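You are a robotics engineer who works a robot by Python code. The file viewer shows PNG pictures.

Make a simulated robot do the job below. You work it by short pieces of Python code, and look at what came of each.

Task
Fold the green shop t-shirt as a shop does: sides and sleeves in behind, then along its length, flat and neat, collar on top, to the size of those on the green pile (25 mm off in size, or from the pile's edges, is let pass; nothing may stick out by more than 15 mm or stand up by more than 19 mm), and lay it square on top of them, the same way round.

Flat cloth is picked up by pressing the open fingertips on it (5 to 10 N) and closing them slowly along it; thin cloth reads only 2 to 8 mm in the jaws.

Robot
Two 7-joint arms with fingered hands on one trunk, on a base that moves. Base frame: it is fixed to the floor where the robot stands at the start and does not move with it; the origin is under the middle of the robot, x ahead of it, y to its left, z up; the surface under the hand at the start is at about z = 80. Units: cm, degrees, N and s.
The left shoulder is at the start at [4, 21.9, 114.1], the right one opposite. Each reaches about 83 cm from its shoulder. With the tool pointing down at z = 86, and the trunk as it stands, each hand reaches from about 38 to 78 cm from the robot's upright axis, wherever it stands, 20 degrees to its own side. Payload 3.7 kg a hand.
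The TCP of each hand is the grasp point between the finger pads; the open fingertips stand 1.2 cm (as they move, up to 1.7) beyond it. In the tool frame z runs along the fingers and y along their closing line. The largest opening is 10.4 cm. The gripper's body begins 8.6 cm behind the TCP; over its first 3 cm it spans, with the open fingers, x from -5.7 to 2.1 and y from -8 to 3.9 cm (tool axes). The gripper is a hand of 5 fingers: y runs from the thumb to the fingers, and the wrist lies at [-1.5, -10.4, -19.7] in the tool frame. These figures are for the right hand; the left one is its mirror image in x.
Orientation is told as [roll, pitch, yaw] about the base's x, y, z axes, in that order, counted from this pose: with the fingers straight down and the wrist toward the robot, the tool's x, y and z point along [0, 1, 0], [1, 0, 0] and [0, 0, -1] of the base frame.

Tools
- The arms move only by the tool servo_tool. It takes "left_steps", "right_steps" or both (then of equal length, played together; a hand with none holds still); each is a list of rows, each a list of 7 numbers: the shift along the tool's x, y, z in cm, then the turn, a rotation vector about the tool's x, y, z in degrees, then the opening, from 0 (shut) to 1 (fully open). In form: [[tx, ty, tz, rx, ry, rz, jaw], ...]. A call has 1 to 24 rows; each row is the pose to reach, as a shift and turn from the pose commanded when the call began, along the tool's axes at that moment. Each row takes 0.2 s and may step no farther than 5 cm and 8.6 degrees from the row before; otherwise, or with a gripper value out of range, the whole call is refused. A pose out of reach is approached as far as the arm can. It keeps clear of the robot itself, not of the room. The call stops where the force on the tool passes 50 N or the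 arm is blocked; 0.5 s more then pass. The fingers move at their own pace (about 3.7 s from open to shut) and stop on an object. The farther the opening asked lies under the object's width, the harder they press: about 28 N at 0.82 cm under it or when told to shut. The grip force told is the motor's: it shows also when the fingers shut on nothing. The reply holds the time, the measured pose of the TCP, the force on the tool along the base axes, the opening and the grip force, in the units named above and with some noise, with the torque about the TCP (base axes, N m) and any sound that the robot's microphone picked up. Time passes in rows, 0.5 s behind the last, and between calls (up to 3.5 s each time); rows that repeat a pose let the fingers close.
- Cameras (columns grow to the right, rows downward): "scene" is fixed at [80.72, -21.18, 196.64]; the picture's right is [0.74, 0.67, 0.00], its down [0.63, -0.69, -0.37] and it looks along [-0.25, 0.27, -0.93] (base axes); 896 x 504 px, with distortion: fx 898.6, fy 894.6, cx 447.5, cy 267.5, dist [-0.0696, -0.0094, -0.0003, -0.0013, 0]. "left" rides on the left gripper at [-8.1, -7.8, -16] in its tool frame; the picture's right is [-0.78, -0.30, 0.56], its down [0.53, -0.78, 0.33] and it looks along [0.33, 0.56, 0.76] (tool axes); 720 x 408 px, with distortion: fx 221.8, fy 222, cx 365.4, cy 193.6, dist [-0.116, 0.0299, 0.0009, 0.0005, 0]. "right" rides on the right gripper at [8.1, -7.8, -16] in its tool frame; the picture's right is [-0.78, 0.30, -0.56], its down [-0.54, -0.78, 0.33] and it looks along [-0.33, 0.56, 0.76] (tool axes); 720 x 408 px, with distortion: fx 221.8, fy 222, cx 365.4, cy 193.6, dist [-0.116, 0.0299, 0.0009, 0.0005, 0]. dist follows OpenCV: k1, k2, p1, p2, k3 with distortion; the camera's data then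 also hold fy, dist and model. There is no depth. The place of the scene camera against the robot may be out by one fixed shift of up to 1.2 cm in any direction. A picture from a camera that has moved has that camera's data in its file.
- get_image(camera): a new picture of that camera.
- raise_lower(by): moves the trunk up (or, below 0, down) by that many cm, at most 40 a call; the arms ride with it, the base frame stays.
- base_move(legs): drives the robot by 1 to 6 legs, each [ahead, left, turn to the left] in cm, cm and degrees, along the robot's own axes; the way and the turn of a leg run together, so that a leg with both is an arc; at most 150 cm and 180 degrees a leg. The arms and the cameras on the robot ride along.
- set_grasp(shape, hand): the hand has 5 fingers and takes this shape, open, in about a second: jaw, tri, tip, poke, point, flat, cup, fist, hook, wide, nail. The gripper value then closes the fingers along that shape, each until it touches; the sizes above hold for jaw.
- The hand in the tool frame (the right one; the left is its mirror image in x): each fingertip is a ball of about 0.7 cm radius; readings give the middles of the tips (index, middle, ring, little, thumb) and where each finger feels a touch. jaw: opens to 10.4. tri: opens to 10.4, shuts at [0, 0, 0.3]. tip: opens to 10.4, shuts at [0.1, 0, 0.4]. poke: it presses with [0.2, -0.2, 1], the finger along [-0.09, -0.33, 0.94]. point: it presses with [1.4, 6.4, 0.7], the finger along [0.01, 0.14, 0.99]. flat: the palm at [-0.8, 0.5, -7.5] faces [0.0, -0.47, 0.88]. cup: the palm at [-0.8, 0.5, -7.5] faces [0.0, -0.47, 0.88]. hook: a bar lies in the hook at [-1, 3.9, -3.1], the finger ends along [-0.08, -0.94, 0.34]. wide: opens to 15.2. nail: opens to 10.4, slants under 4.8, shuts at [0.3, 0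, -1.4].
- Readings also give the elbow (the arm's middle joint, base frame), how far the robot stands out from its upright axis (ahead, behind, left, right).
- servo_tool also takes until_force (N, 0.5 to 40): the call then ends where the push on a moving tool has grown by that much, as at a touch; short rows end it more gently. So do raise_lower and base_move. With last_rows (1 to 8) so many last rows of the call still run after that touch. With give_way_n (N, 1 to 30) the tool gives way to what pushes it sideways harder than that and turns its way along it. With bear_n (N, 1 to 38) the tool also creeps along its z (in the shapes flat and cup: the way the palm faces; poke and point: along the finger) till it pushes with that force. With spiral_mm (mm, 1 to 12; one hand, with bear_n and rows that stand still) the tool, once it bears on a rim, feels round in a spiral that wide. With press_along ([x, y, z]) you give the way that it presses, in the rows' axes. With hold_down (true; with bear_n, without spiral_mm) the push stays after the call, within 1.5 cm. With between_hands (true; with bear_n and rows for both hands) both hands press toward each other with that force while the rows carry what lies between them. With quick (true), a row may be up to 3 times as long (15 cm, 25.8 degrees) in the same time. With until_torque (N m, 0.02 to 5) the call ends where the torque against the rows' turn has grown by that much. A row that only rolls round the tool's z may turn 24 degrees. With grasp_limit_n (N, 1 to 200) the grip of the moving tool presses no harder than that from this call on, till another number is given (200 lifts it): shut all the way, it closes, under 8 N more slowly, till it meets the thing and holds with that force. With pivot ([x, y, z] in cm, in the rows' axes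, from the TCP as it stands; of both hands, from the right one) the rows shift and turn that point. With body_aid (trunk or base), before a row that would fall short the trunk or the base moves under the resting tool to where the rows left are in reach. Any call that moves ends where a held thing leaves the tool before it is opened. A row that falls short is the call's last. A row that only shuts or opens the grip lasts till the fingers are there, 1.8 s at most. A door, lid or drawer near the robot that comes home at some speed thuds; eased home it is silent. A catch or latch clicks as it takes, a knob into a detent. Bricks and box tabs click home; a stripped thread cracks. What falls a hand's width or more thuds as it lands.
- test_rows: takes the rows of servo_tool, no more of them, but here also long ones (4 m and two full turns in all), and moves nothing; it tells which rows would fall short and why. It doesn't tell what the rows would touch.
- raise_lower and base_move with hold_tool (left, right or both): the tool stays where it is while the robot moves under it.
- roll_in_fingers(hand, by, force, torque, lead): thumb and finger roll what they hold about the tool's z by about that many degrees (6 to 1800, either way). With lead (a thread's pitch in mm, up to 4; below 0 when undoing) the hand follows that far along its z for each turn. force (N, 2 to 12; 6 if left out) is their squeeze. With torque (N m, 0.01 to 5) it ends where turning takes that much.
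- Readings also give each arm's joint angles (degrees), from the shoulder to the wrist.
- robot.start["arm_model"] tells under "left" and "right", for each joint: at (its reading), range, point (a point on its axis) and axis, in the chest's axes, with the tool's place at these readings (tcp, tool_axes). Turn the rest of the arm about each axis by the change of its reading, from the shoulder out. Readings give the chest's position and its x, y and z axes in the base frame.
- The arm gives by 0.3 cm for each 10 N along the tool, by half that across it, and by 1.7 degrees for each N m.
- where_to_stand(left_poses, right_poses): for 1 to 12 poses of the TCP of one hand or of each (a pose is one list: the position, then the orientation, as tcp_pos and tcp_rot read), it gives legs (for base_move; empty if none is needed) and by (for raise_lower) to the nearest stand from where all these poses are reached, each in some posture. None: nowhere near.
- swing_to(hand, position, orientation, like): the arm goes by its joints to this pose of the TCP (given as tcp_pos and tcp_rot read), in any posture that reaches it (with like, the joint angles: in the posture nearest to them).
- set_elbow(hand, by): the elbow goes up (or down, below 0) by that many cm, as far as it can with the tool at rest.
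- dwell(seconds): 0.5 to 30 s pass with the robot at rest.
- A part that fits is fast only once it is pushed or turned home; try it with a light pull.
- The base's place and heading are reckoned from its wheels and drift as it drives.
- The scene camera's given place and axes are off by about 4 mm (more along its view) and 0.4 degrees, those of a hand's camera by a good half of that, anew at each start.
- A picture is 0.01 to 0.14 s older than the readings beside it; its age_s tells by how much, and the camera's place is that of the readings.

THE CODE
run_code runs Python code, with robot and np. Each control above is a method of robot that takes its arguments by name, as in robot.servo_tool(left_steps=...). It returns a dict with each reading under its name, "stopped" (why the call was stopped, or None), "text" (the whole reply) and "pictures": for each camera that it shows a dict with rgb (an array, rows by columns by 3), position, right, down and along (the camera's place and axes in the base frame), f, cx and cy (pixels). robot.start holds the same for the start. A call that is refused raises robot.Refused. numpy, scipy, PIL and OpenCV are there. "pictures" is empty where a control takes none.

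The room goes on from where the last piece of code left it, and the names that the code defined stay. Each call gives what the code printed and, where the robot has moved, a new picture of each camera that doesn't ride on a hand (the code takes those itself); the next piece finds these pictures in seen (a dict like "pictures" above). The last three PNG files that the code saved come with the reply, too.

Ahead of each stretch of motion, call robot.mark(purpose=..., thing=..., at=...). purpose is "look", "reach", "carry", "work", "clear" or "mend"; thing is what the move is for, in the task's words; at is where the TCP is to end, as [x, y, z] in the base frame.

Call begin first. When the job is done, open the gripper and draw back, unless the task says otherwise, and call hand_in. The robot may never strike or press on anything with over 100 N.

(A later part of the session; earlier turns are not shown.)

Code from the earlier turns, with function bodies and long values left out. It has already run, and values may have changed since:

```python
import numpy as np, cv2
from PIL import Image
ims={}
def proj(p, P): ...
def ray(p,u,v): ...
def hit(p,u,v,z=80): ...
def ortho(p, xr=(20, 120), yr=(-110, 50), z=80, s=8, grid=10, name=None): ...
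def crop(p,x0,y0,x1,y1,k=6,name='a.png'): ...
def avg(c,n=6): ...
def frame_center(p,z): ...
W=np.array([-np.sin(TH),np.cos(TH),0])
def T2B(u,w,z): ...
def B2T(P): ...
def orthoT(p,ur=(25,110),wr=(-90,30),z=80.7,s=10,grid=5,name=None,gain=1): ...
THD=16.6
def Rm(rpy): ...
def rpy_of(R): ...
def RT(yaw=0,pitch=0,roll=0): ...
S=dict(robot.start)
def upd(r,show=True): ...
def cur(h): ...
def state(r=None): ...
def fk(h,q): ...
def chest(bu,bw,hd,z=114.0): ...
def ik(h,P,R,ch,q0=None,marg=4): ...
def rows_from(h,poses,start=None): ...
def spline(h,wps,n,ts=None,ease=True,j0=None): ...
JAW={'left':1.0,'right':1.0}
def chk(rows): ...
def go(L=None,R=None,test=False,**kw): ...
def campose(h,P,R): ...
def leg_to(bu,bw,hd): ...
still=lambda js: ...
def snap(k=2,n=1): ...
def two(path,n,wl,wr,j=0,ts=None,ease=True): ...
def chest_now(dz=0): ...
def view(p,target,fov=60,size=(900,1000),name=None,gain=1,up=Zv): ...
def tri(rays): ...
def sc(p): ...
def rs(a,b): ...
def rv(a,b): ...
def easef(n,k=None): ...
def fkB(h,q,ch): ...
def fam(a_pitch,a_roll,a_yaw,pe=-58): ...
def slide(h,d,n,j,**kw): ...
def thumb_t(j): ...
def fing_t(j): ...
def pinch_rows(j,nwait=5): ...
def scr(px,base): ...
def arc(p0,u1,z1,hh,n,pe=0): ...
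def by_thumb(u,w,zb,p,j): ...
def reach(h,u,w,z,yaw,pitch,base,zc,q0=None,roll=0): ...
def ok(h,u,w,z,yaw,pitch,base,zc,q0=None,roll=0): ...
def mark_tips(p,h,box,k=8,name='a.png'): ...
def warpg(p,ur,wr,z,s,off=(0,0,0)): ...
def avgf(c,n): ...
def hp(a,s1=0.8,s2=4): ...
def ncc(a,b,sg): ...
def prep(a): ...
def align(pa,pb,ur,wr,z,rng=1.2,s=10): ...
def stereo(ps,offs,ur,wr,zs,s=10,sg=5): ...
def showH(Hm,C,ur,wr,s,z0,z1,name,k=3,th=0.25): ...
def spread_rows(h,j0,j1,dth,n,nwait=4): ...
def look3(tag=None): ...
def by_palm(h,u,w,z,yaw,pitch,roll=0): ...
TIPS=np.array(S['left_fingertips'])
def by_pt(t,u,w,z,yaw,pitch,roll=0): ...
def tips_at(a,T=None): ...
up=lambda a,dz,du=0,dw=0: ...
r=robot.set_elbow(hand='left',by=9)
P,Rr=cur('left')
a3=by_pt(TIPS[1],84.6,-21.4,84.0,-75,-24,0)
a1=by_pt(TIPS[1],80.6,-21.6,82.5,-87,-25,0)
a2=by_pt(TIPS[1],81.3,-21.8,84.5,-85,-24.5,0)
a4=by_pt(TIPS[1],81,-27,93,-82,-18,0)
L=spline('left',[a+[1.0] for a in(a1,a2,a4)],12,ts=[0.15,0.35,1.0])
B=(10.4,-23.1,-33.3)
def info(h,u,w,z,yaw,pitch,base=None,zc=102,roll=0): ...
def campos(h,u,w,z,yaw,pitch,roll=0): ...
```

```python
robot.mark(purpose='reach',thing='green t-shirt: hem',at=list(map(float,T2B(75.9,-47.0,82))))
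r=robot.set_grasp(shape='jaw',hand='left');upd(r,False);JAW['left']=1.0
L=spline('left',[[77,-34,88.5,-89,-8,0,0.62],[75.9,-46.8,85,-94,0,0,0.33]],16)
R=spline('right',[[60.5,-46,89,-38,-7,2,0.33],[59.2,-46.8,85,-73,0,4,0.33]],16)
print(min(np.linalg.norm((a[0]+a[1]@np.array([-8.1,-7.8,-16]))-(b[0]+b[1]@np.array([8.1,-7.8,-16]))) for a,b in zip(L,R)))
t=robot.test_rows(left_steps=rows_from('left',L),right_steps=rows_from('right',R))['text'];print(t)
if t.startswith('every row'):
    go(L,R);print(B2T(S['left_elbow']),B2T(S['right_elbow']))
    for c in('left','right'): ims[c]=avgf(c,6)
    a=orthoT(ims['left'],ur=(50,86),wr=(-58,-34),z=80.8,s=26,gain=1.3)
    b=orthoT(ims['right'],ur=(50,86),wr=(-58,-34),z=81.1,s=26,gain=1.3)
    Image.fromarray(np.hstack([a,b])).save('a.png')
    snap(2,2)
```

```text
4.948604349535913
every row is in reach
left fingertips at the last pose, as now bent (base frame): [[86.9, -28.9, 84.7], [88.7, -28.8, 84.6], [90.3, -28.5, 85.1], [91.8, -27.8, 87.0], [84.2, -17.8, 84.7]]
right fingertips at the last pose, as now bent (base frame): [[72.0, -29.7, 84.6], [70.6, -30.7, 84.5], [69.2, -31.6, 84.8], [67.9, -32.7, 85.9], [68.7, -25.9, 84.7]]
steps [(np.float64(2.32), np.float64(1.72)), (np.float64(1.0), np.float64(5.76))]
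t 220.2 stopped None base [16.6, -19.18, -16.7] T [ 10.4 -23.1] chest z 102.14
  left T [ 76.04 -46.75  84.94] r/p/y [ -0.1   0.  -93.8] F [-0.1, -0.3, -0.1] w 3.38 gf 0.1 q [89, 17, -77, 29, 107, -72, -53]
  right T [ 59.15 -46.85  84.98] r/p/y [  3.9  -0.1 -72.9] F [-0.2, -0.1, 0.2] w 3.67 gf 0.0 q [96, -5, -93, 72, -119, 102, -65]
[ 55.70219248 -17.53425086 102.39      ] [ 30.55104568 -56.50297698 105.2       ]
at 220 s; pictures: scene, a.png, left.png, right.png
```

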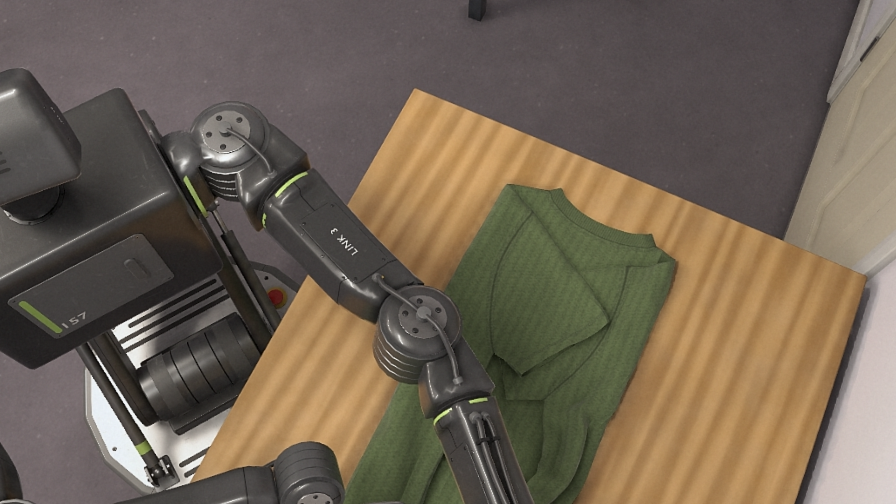

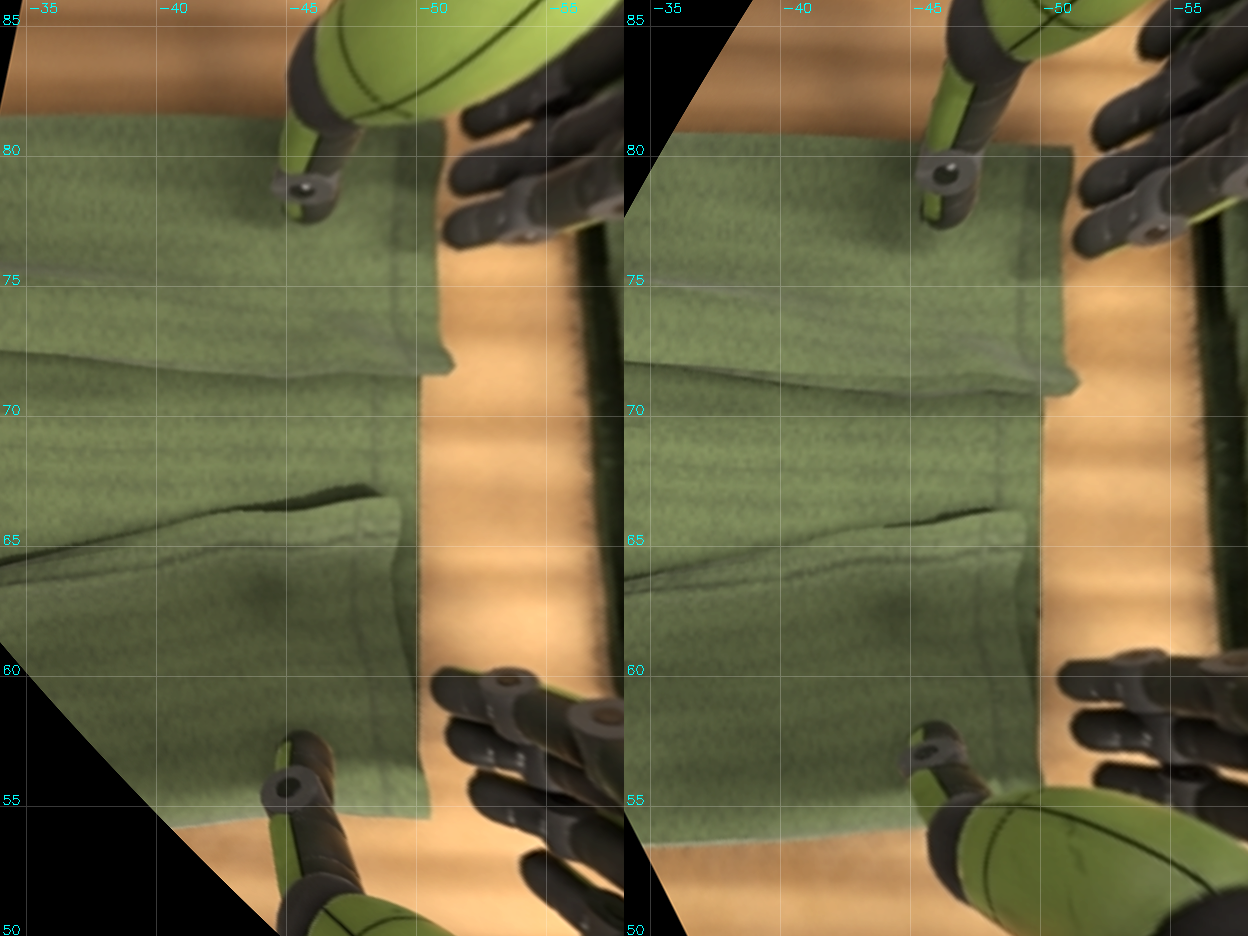

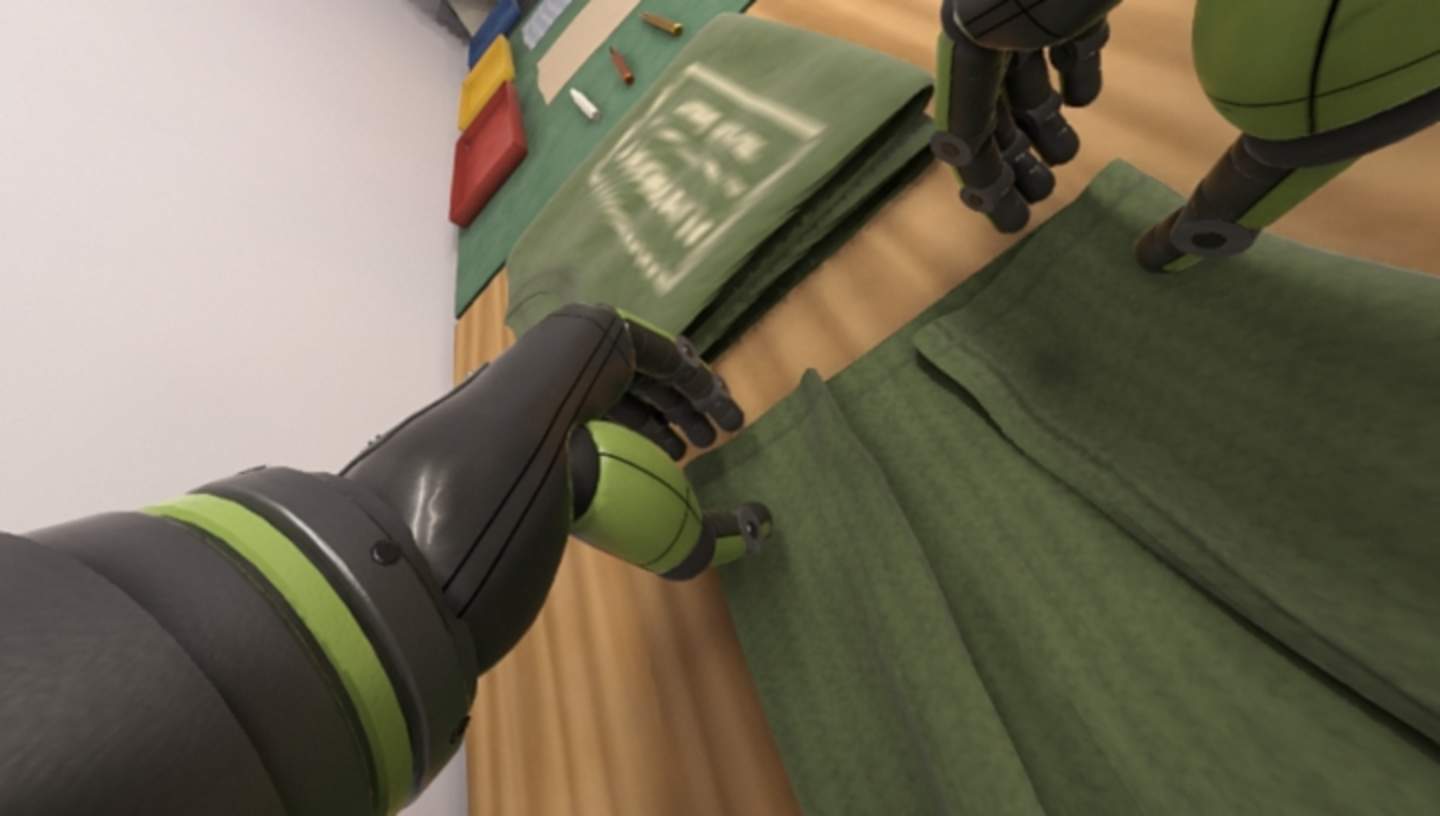

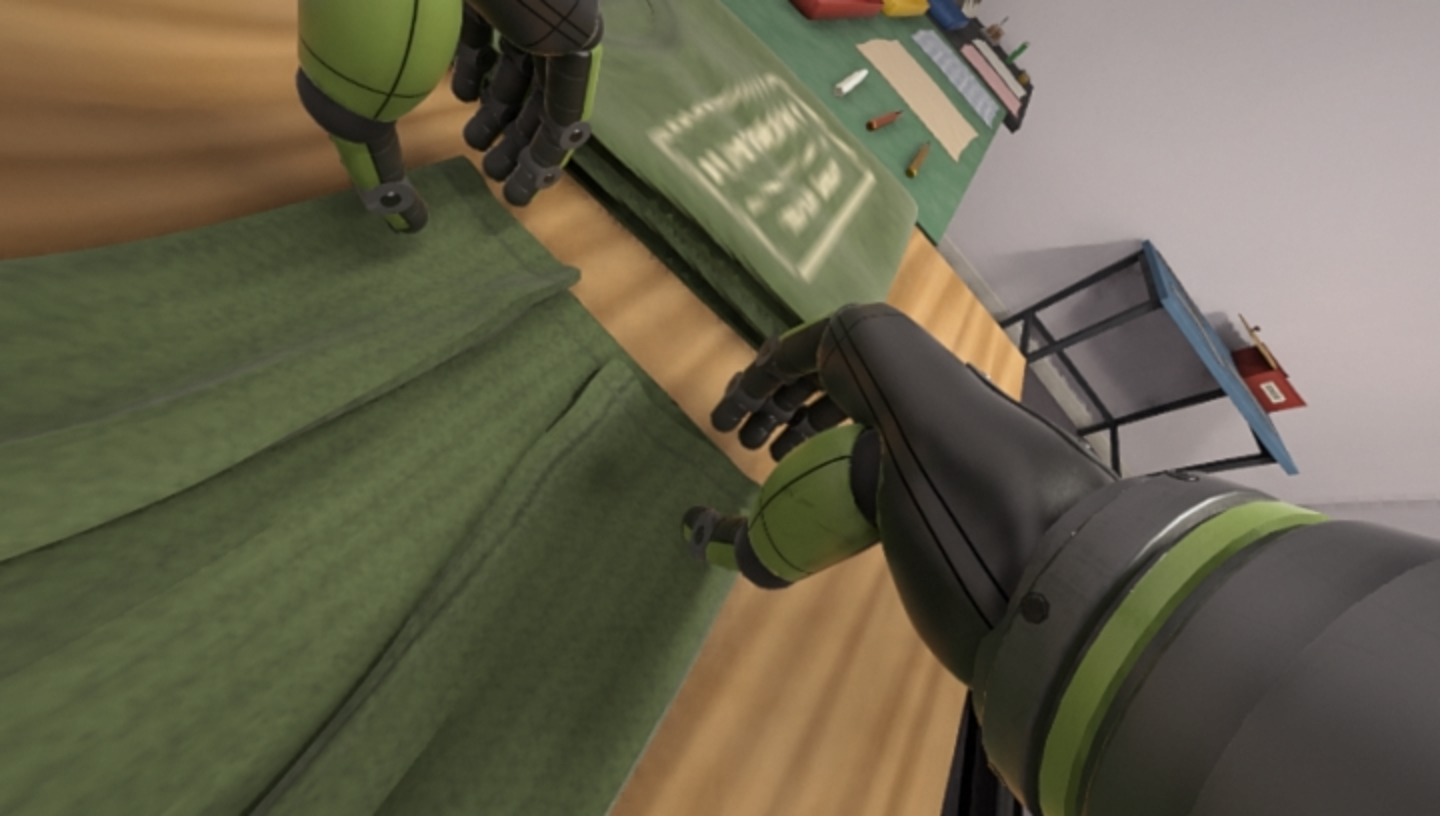

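```python
ims['scene']=sc(avgf('scene',8))
orthoT(ims['scene'],ur=(48,86),wr=(-30,22),z=80.8,s=24,name='a.png',gain=1.5)
robot.mark(purpose='reach',thing='green t-shirt: pinch the hem',at=list(map(float,T2B(76,-46.9,81.7))))
L=spline('left',[[76.0,-46.9,82.2,-94,0,0,0.33]],4)
R=spline('right',[[59.2,-46.35,82.5,-73,0,4,0.33]],4)
go(L,R)
rows=pinch_rows(0.33,4)
r=robot.servo_tool(left_steps=rows,right_steps=rows,bear_n=7);upd(r);JAW['left']=JAW['right']=0
print([l for l in r['text'].split('\n') if 'leant' in l or 'stop' in l or 'touch' in l])
snap(2,3)
```

```text
steps [(np.float64(0.96), np.float64(0.08)), (np.float64(0.89), np.float64(0.06))]
t 221.5 stopped None base [16.61, -19.18, -16.7] T [ 10.4 -23.1] chest z 102.14
  left T [ 75.98 -46.94  82.27] r/p/y [ -0.2   0.1 -93.8] F [0.3, -0.2, 0.3] w 3.38 gf 0.0 q [87, 17, -76, 29, 106, -70, -54]
  right T [ 59.18 -46.37  82.55] r/p/y [  3.9  -0.1 -72.9] F [-0.5, -0.3, 0.4] w 3.67 gf 0.1 q [94, -6, -95, 72, -120, 100, -63]
t 225.4 stopped None base [16.6, -19.18, -16.7] T [ 10.4 -23.1] chest z 102.13
  left T [ 75.78 -47.06  81.9 ] r/p/y [ -0.1  -0.3 -93.9] F [-1.7, -1.0, 7.7] w 0.68 gf 28.1 q [86, 17, -76, 28, 106, -70, -55]
  right T [ 59.27 -46.42  81.71] r/p/y [  4.1  -0.4 -73. ] F [0.2, -0.7, 7.6] w 0.73 gf 27.4 q [93, -6, -95, 71, -121, 99, -63]
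['stops so far: 1']
at 226 s; pictures: scene, a.png, left.png, right.png
```

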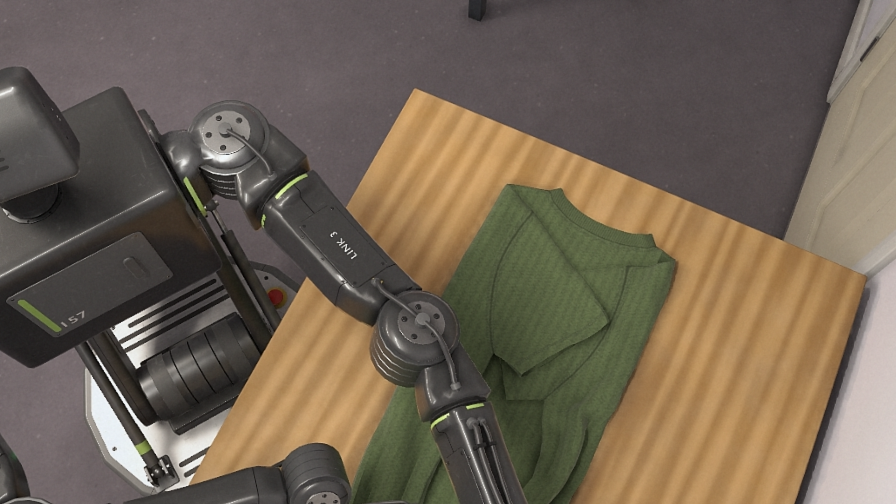

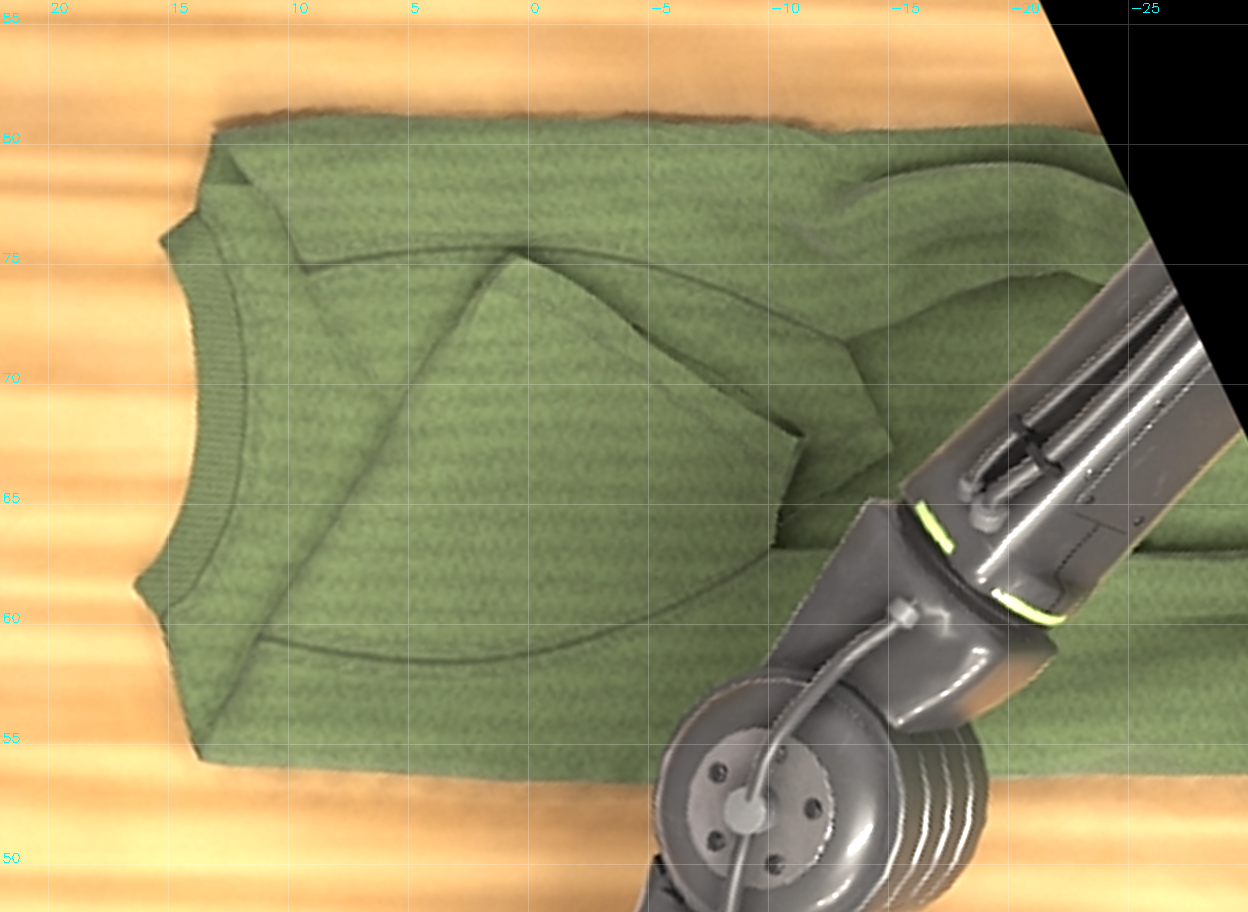

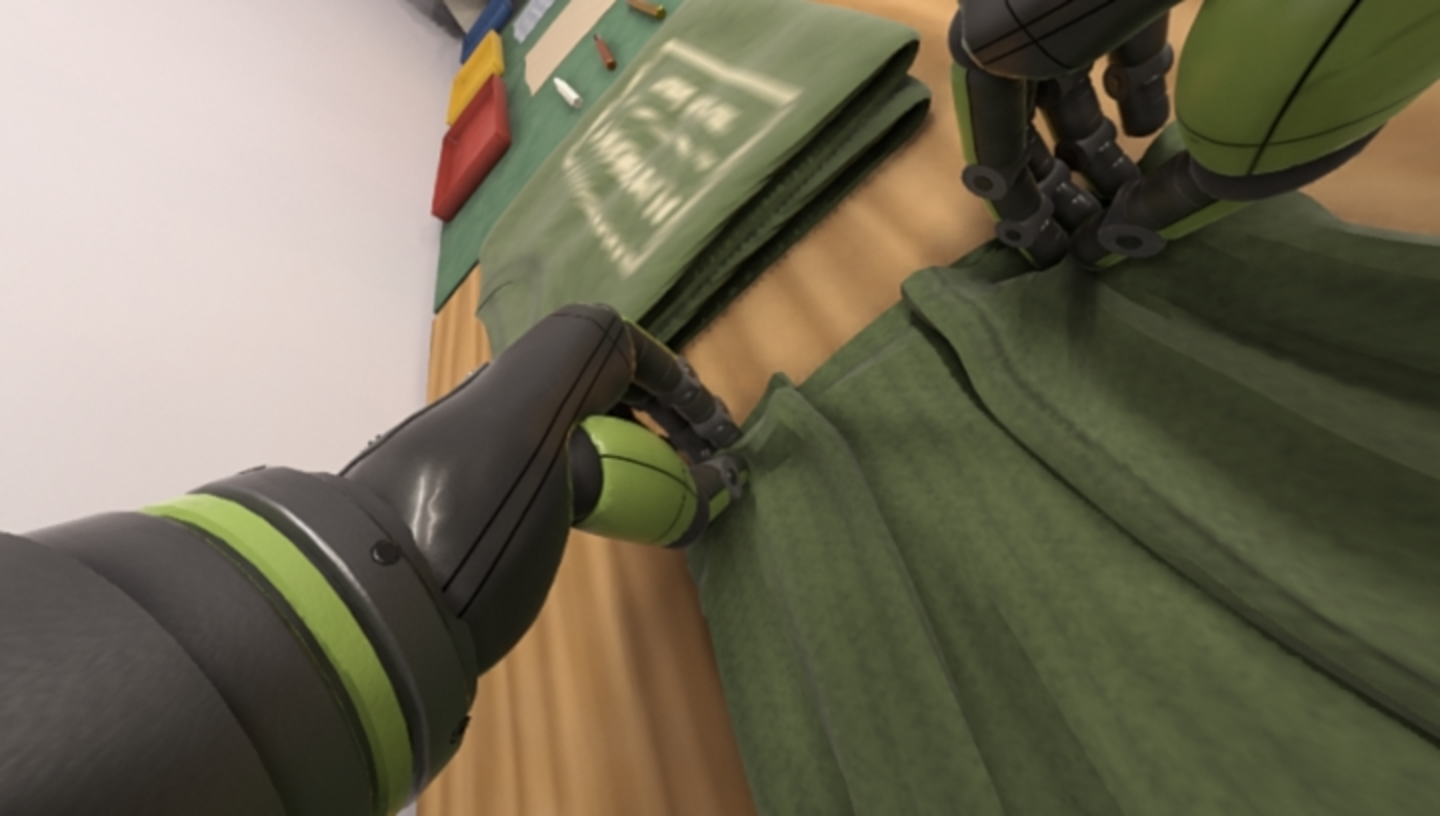

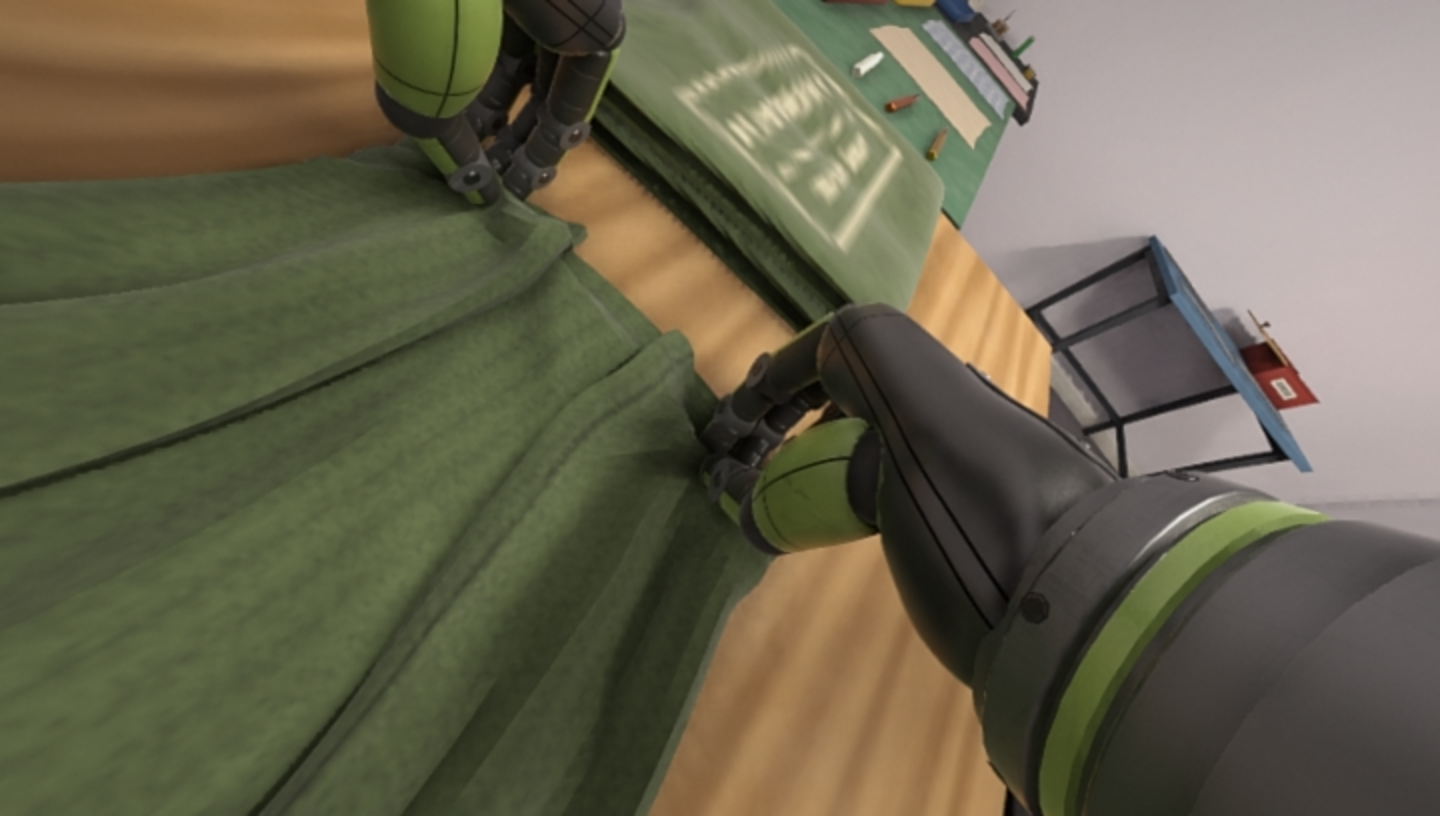

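```python
robot.mark(purpose='work',thing='green t-shirt: fold the hem up to the shoulders',at=list(map(float,T2B(75.8,8.5,83.5))))
L=spline('left',[[75.8,-46.0,84.5,-94,0,0,0],[75.8,-43.3,90,-94,0,0,0],[75.8,-41.0,94.5,-94,0,0,0]],10)
R=spline('right',[[59.35,-45.4,84.5,-73,0,4,0],[59.4,-42.7,90,-73,0,4,0],[59.4,-40.4,94.6,-73,1,4,0]],10)
t=robot.test_rows(left_steps=rows_from('left',L),right_steps=rows_from('right',R))['text'];print(t[:200])
if t.startswith('every row'):
    r=go(L,R);print([l for l in r['text'].split('\n') if 'leant' in l or 'stop' in l or 'touch' in l])
    snap(2,3)
```

```text
every row is in reach
left fingertips at the last pose, as now bent (base frame): [[84.5, -18.7, 93.6], [85.8, -18.1, 93.7], [87.3, -17.5, 94.1], [88.9, -17.4, 95.3], [84.5, -17.4, 94.1]]
right finger
steps [(np.float64(2.0), np.float64(0.16)), (np.float64(2.04), np.float64(0.4))]
t 228.2 stopped None base [16.6, -19.18, -16.7] T [ 10.4 -23.1] chest z 102.11
  left T [ 76.   -40.89  94.05] r/p/y [ -0.2   0.5 -94. ] F [0.0, -0.3, -0.3] w 0.34 gf 28.3 q [96, 27, -73, 40, 105, -82, -46]
  right T [ 59.47 -40.42  94.27] r/p/y [  3.9   1.5 -73. ] F [-0.3, 0.0, -0.2] w 0.21 gf 27.9 q [109, -15, -91, 62, -105, 105, -68]
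['stops so far: 1']
at 228 s; pictures: scene, left.png, right.png
```

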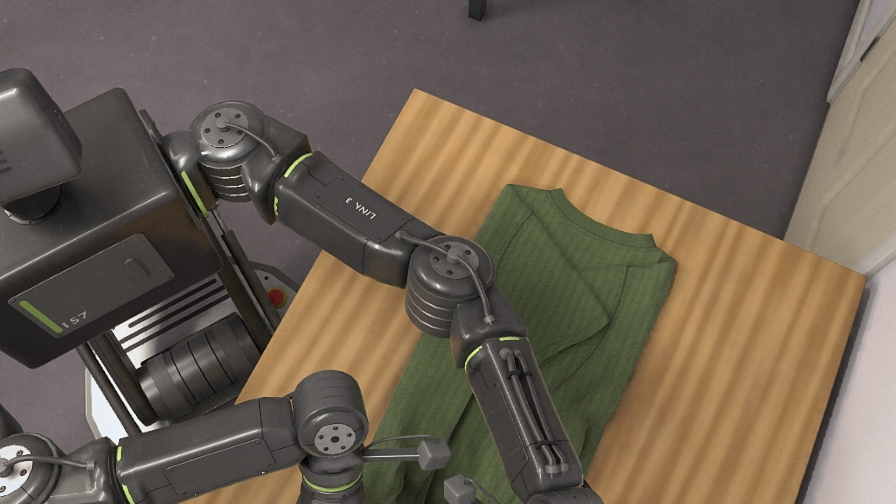

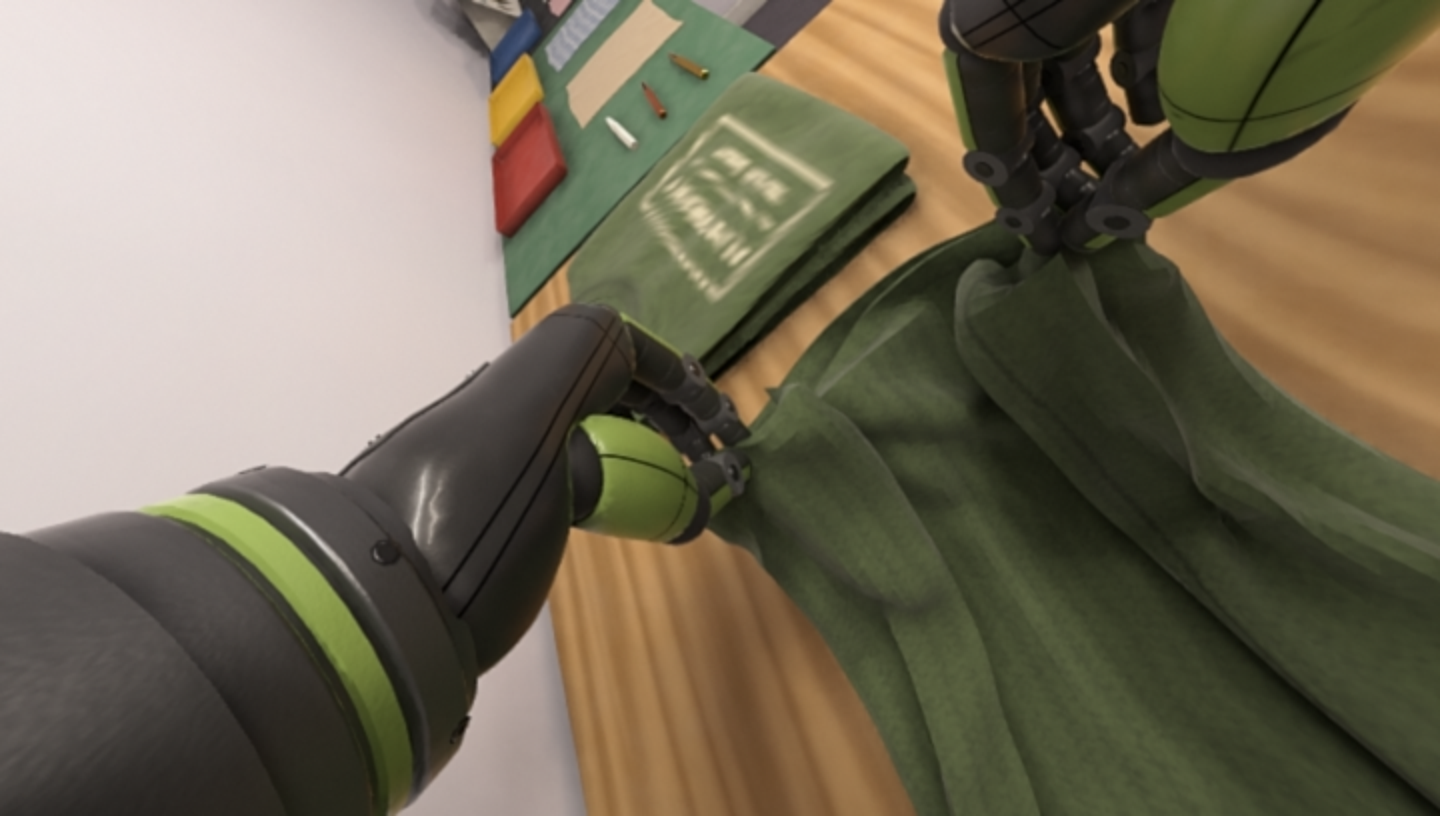

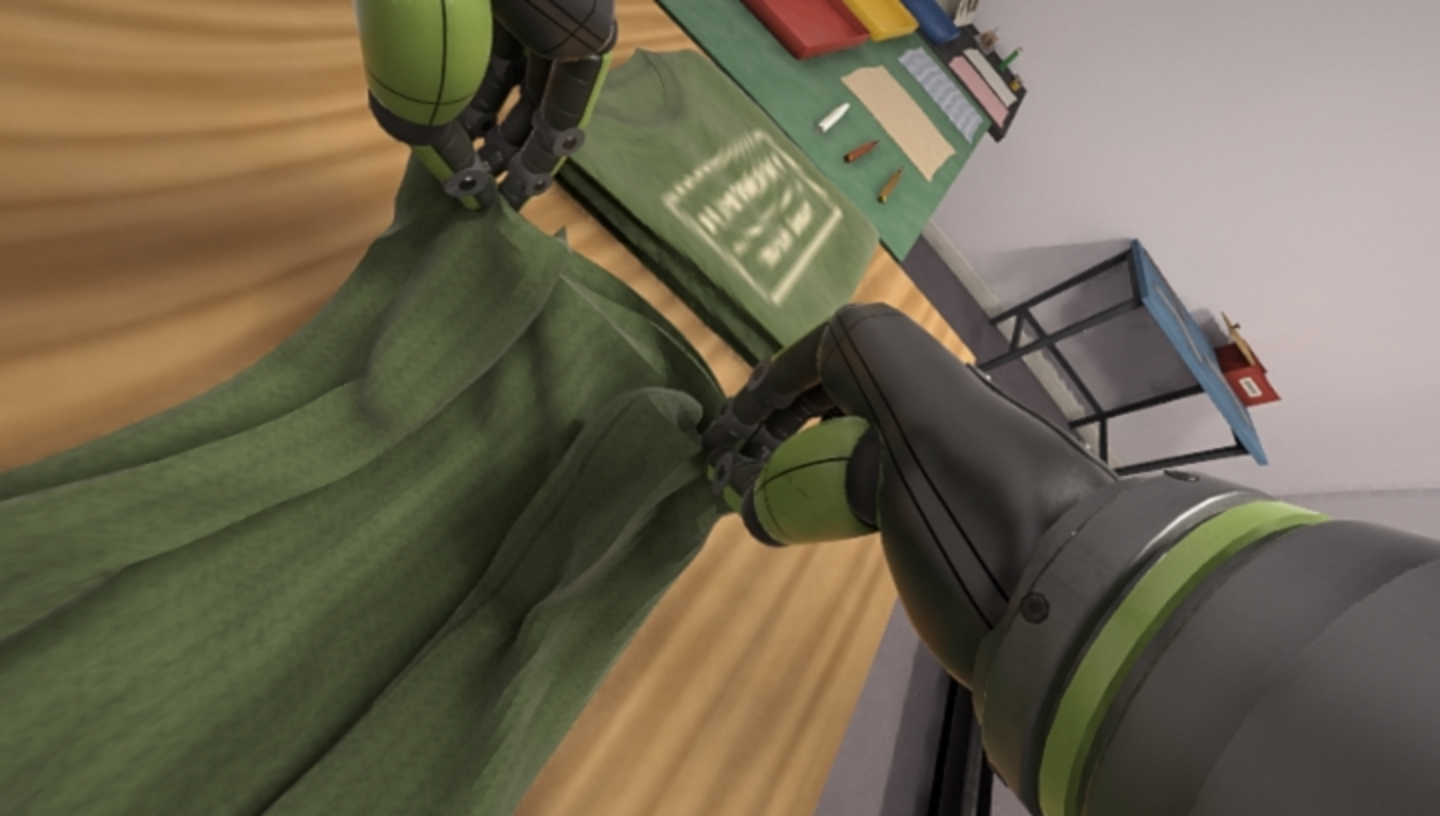

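```python
for c in('left','right','scene'): ims[c]=avgf(c,8)
ims['scene']=sc(ims['scene'])
vl=view(ims['left'],T2B(67.5,-38,88),fov=85,size=(1300,1000),name='a.png',gain=1.5,up=-W)
vr=view(ims['right'],T2B(67.5,-38,88),fov=85,size=(1300,1000),name='b.png',gain=1.5,up=-W)
```

```text
at 228 s; pictures: a.png, b.png
```

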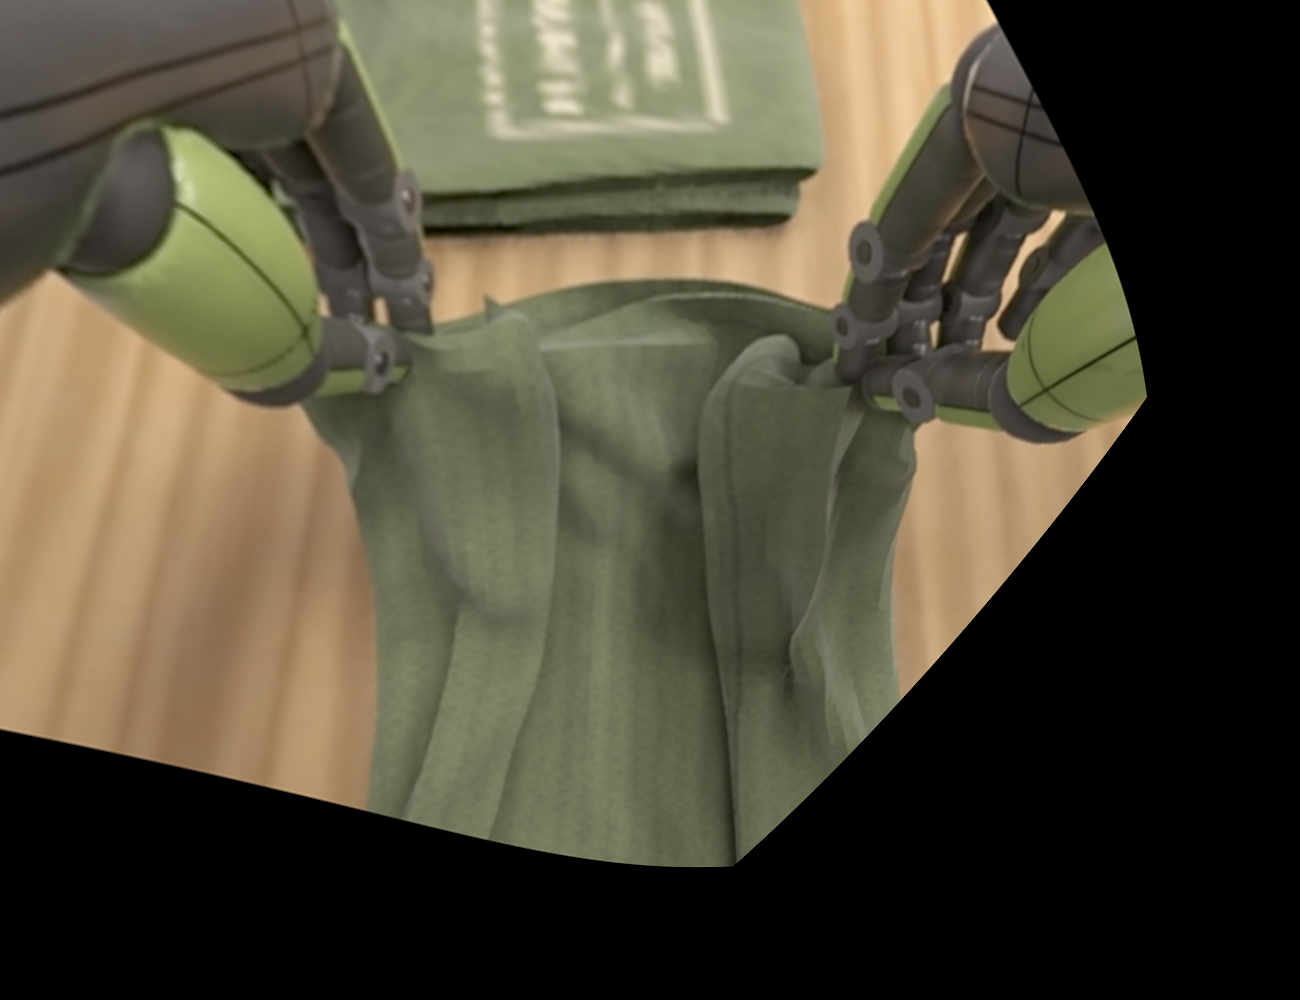

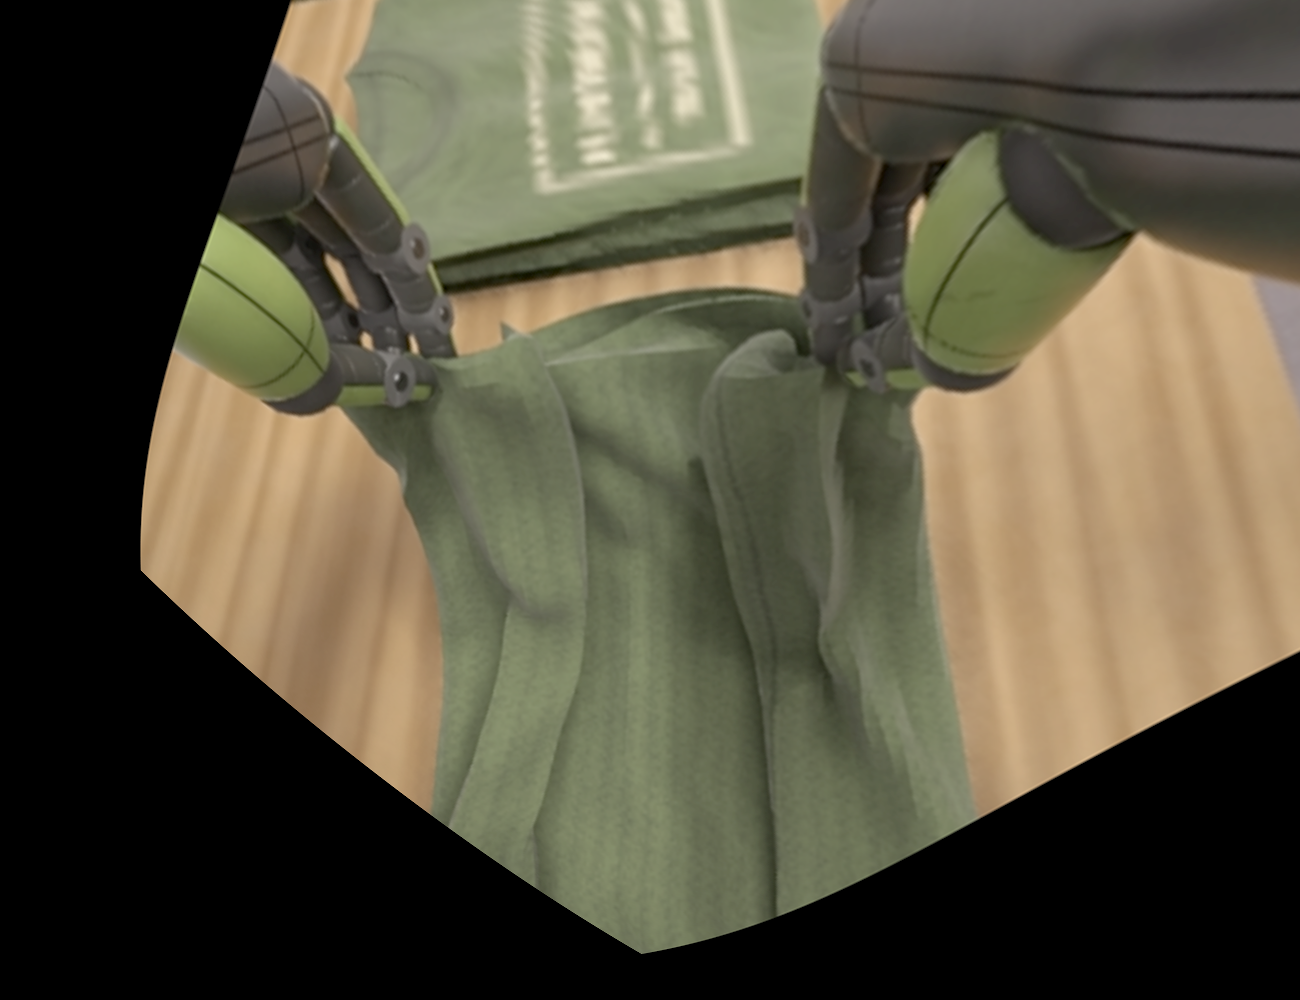

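```python
L=spline('left',[[76.25,-40.9,94.3,-94,0,0,0]],3)
R=spline('right',[[58.7,-40.4,94.5,-73,1.5,4,0]],3)
go(L,R)
def slide_base(dw,du=0):
    x,y,h=S['robot x, y, heading'];b=B2T([x,y,0])
    return leg_to(b[0]+du,b[1]+dw,h-THD)
r=robot.base_move(legs=[slide_base(14)]);upd(r)
r=robot.raise_lower(by=11);upd(r)
for c in('left','right','scene'): ims[c]=avgf(c,6)
ims['scene']=sc(ims['scene'])
vl=view(ims['left'],T2B(67.5,-24,92),fov=85,size=(1300,1000),name='a.png',gain=1.5,up=-W)
vr=view(ims['right'],T2B(67.5,-24,92),fov=85,size=(1300,1000),name='b.png',gain=1.5,up=-W)
```

```text
steps [(np.float64(0.17), np.float64(0.26)), (np.float64(0.38), np.float64(0.05))]
t 229.5 stopped None base [16.61, -19.18, -16.7] T [ 10.4 -23.1] chest z 102.11
  left T [ 76.2  -40.88  94.31] r/p/y [ -0.    0.1 -94. ] F [-0.1, -0.3, -0.6] w 0.34 gf 27.8 q [96, 27, -73, 40, 105, -82, -47]
  right T [ 58.69 -40.42  94.46] r/p/y [  3.9   1.4 -73. ] F [-0.2, 0.0, -0.1] w 0.21 gf 28.2 q [110, -14, -91, 64, -104, 106, -66]
t 231.4 stopped None base [12.68, -5.9, -16.4] T [10.5 -9.3] chest z 102.13
  left T [ 76.15 -27.23  94.26] r/p/y [  0.1   0.  -94. ] F [-0.1, -0.4, -0.6] w 0.34 gf 27.7 q [96, 27, -73, 40, 105, -82, -47]
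  right T [ 58.61 -26.71  94.43] r/p/y [  3.9   1.5 -72.9] F [-0.2, -0.2, -0.1] w 0.21 gf 28.2 q [110, -14, -91, 64, -104, 106, -66]
t 233.4 stopped None base [12.68, -5.91, -16.5] T [10.5 -9.3] chest z 113.11
  left T [ 76.17 -27.22 105.15] r/p/y [  0.1   0.  -94. ] F [-0.2, -0.1, -0.5] w 0.34 gf 27.6 q [96, 27, -72, 40, 105, -82, -46]
  right T [ 58.64 -26.69 105.33] r/p/y [  3.9   1.5 -72.9] F [-0.2, -0.1, -0.1] w 0.21 gf 27.8 q [110, -14, -91, 65, -104, 106, -66]
at 234 s; pictures: scene, a.png, b.png
```

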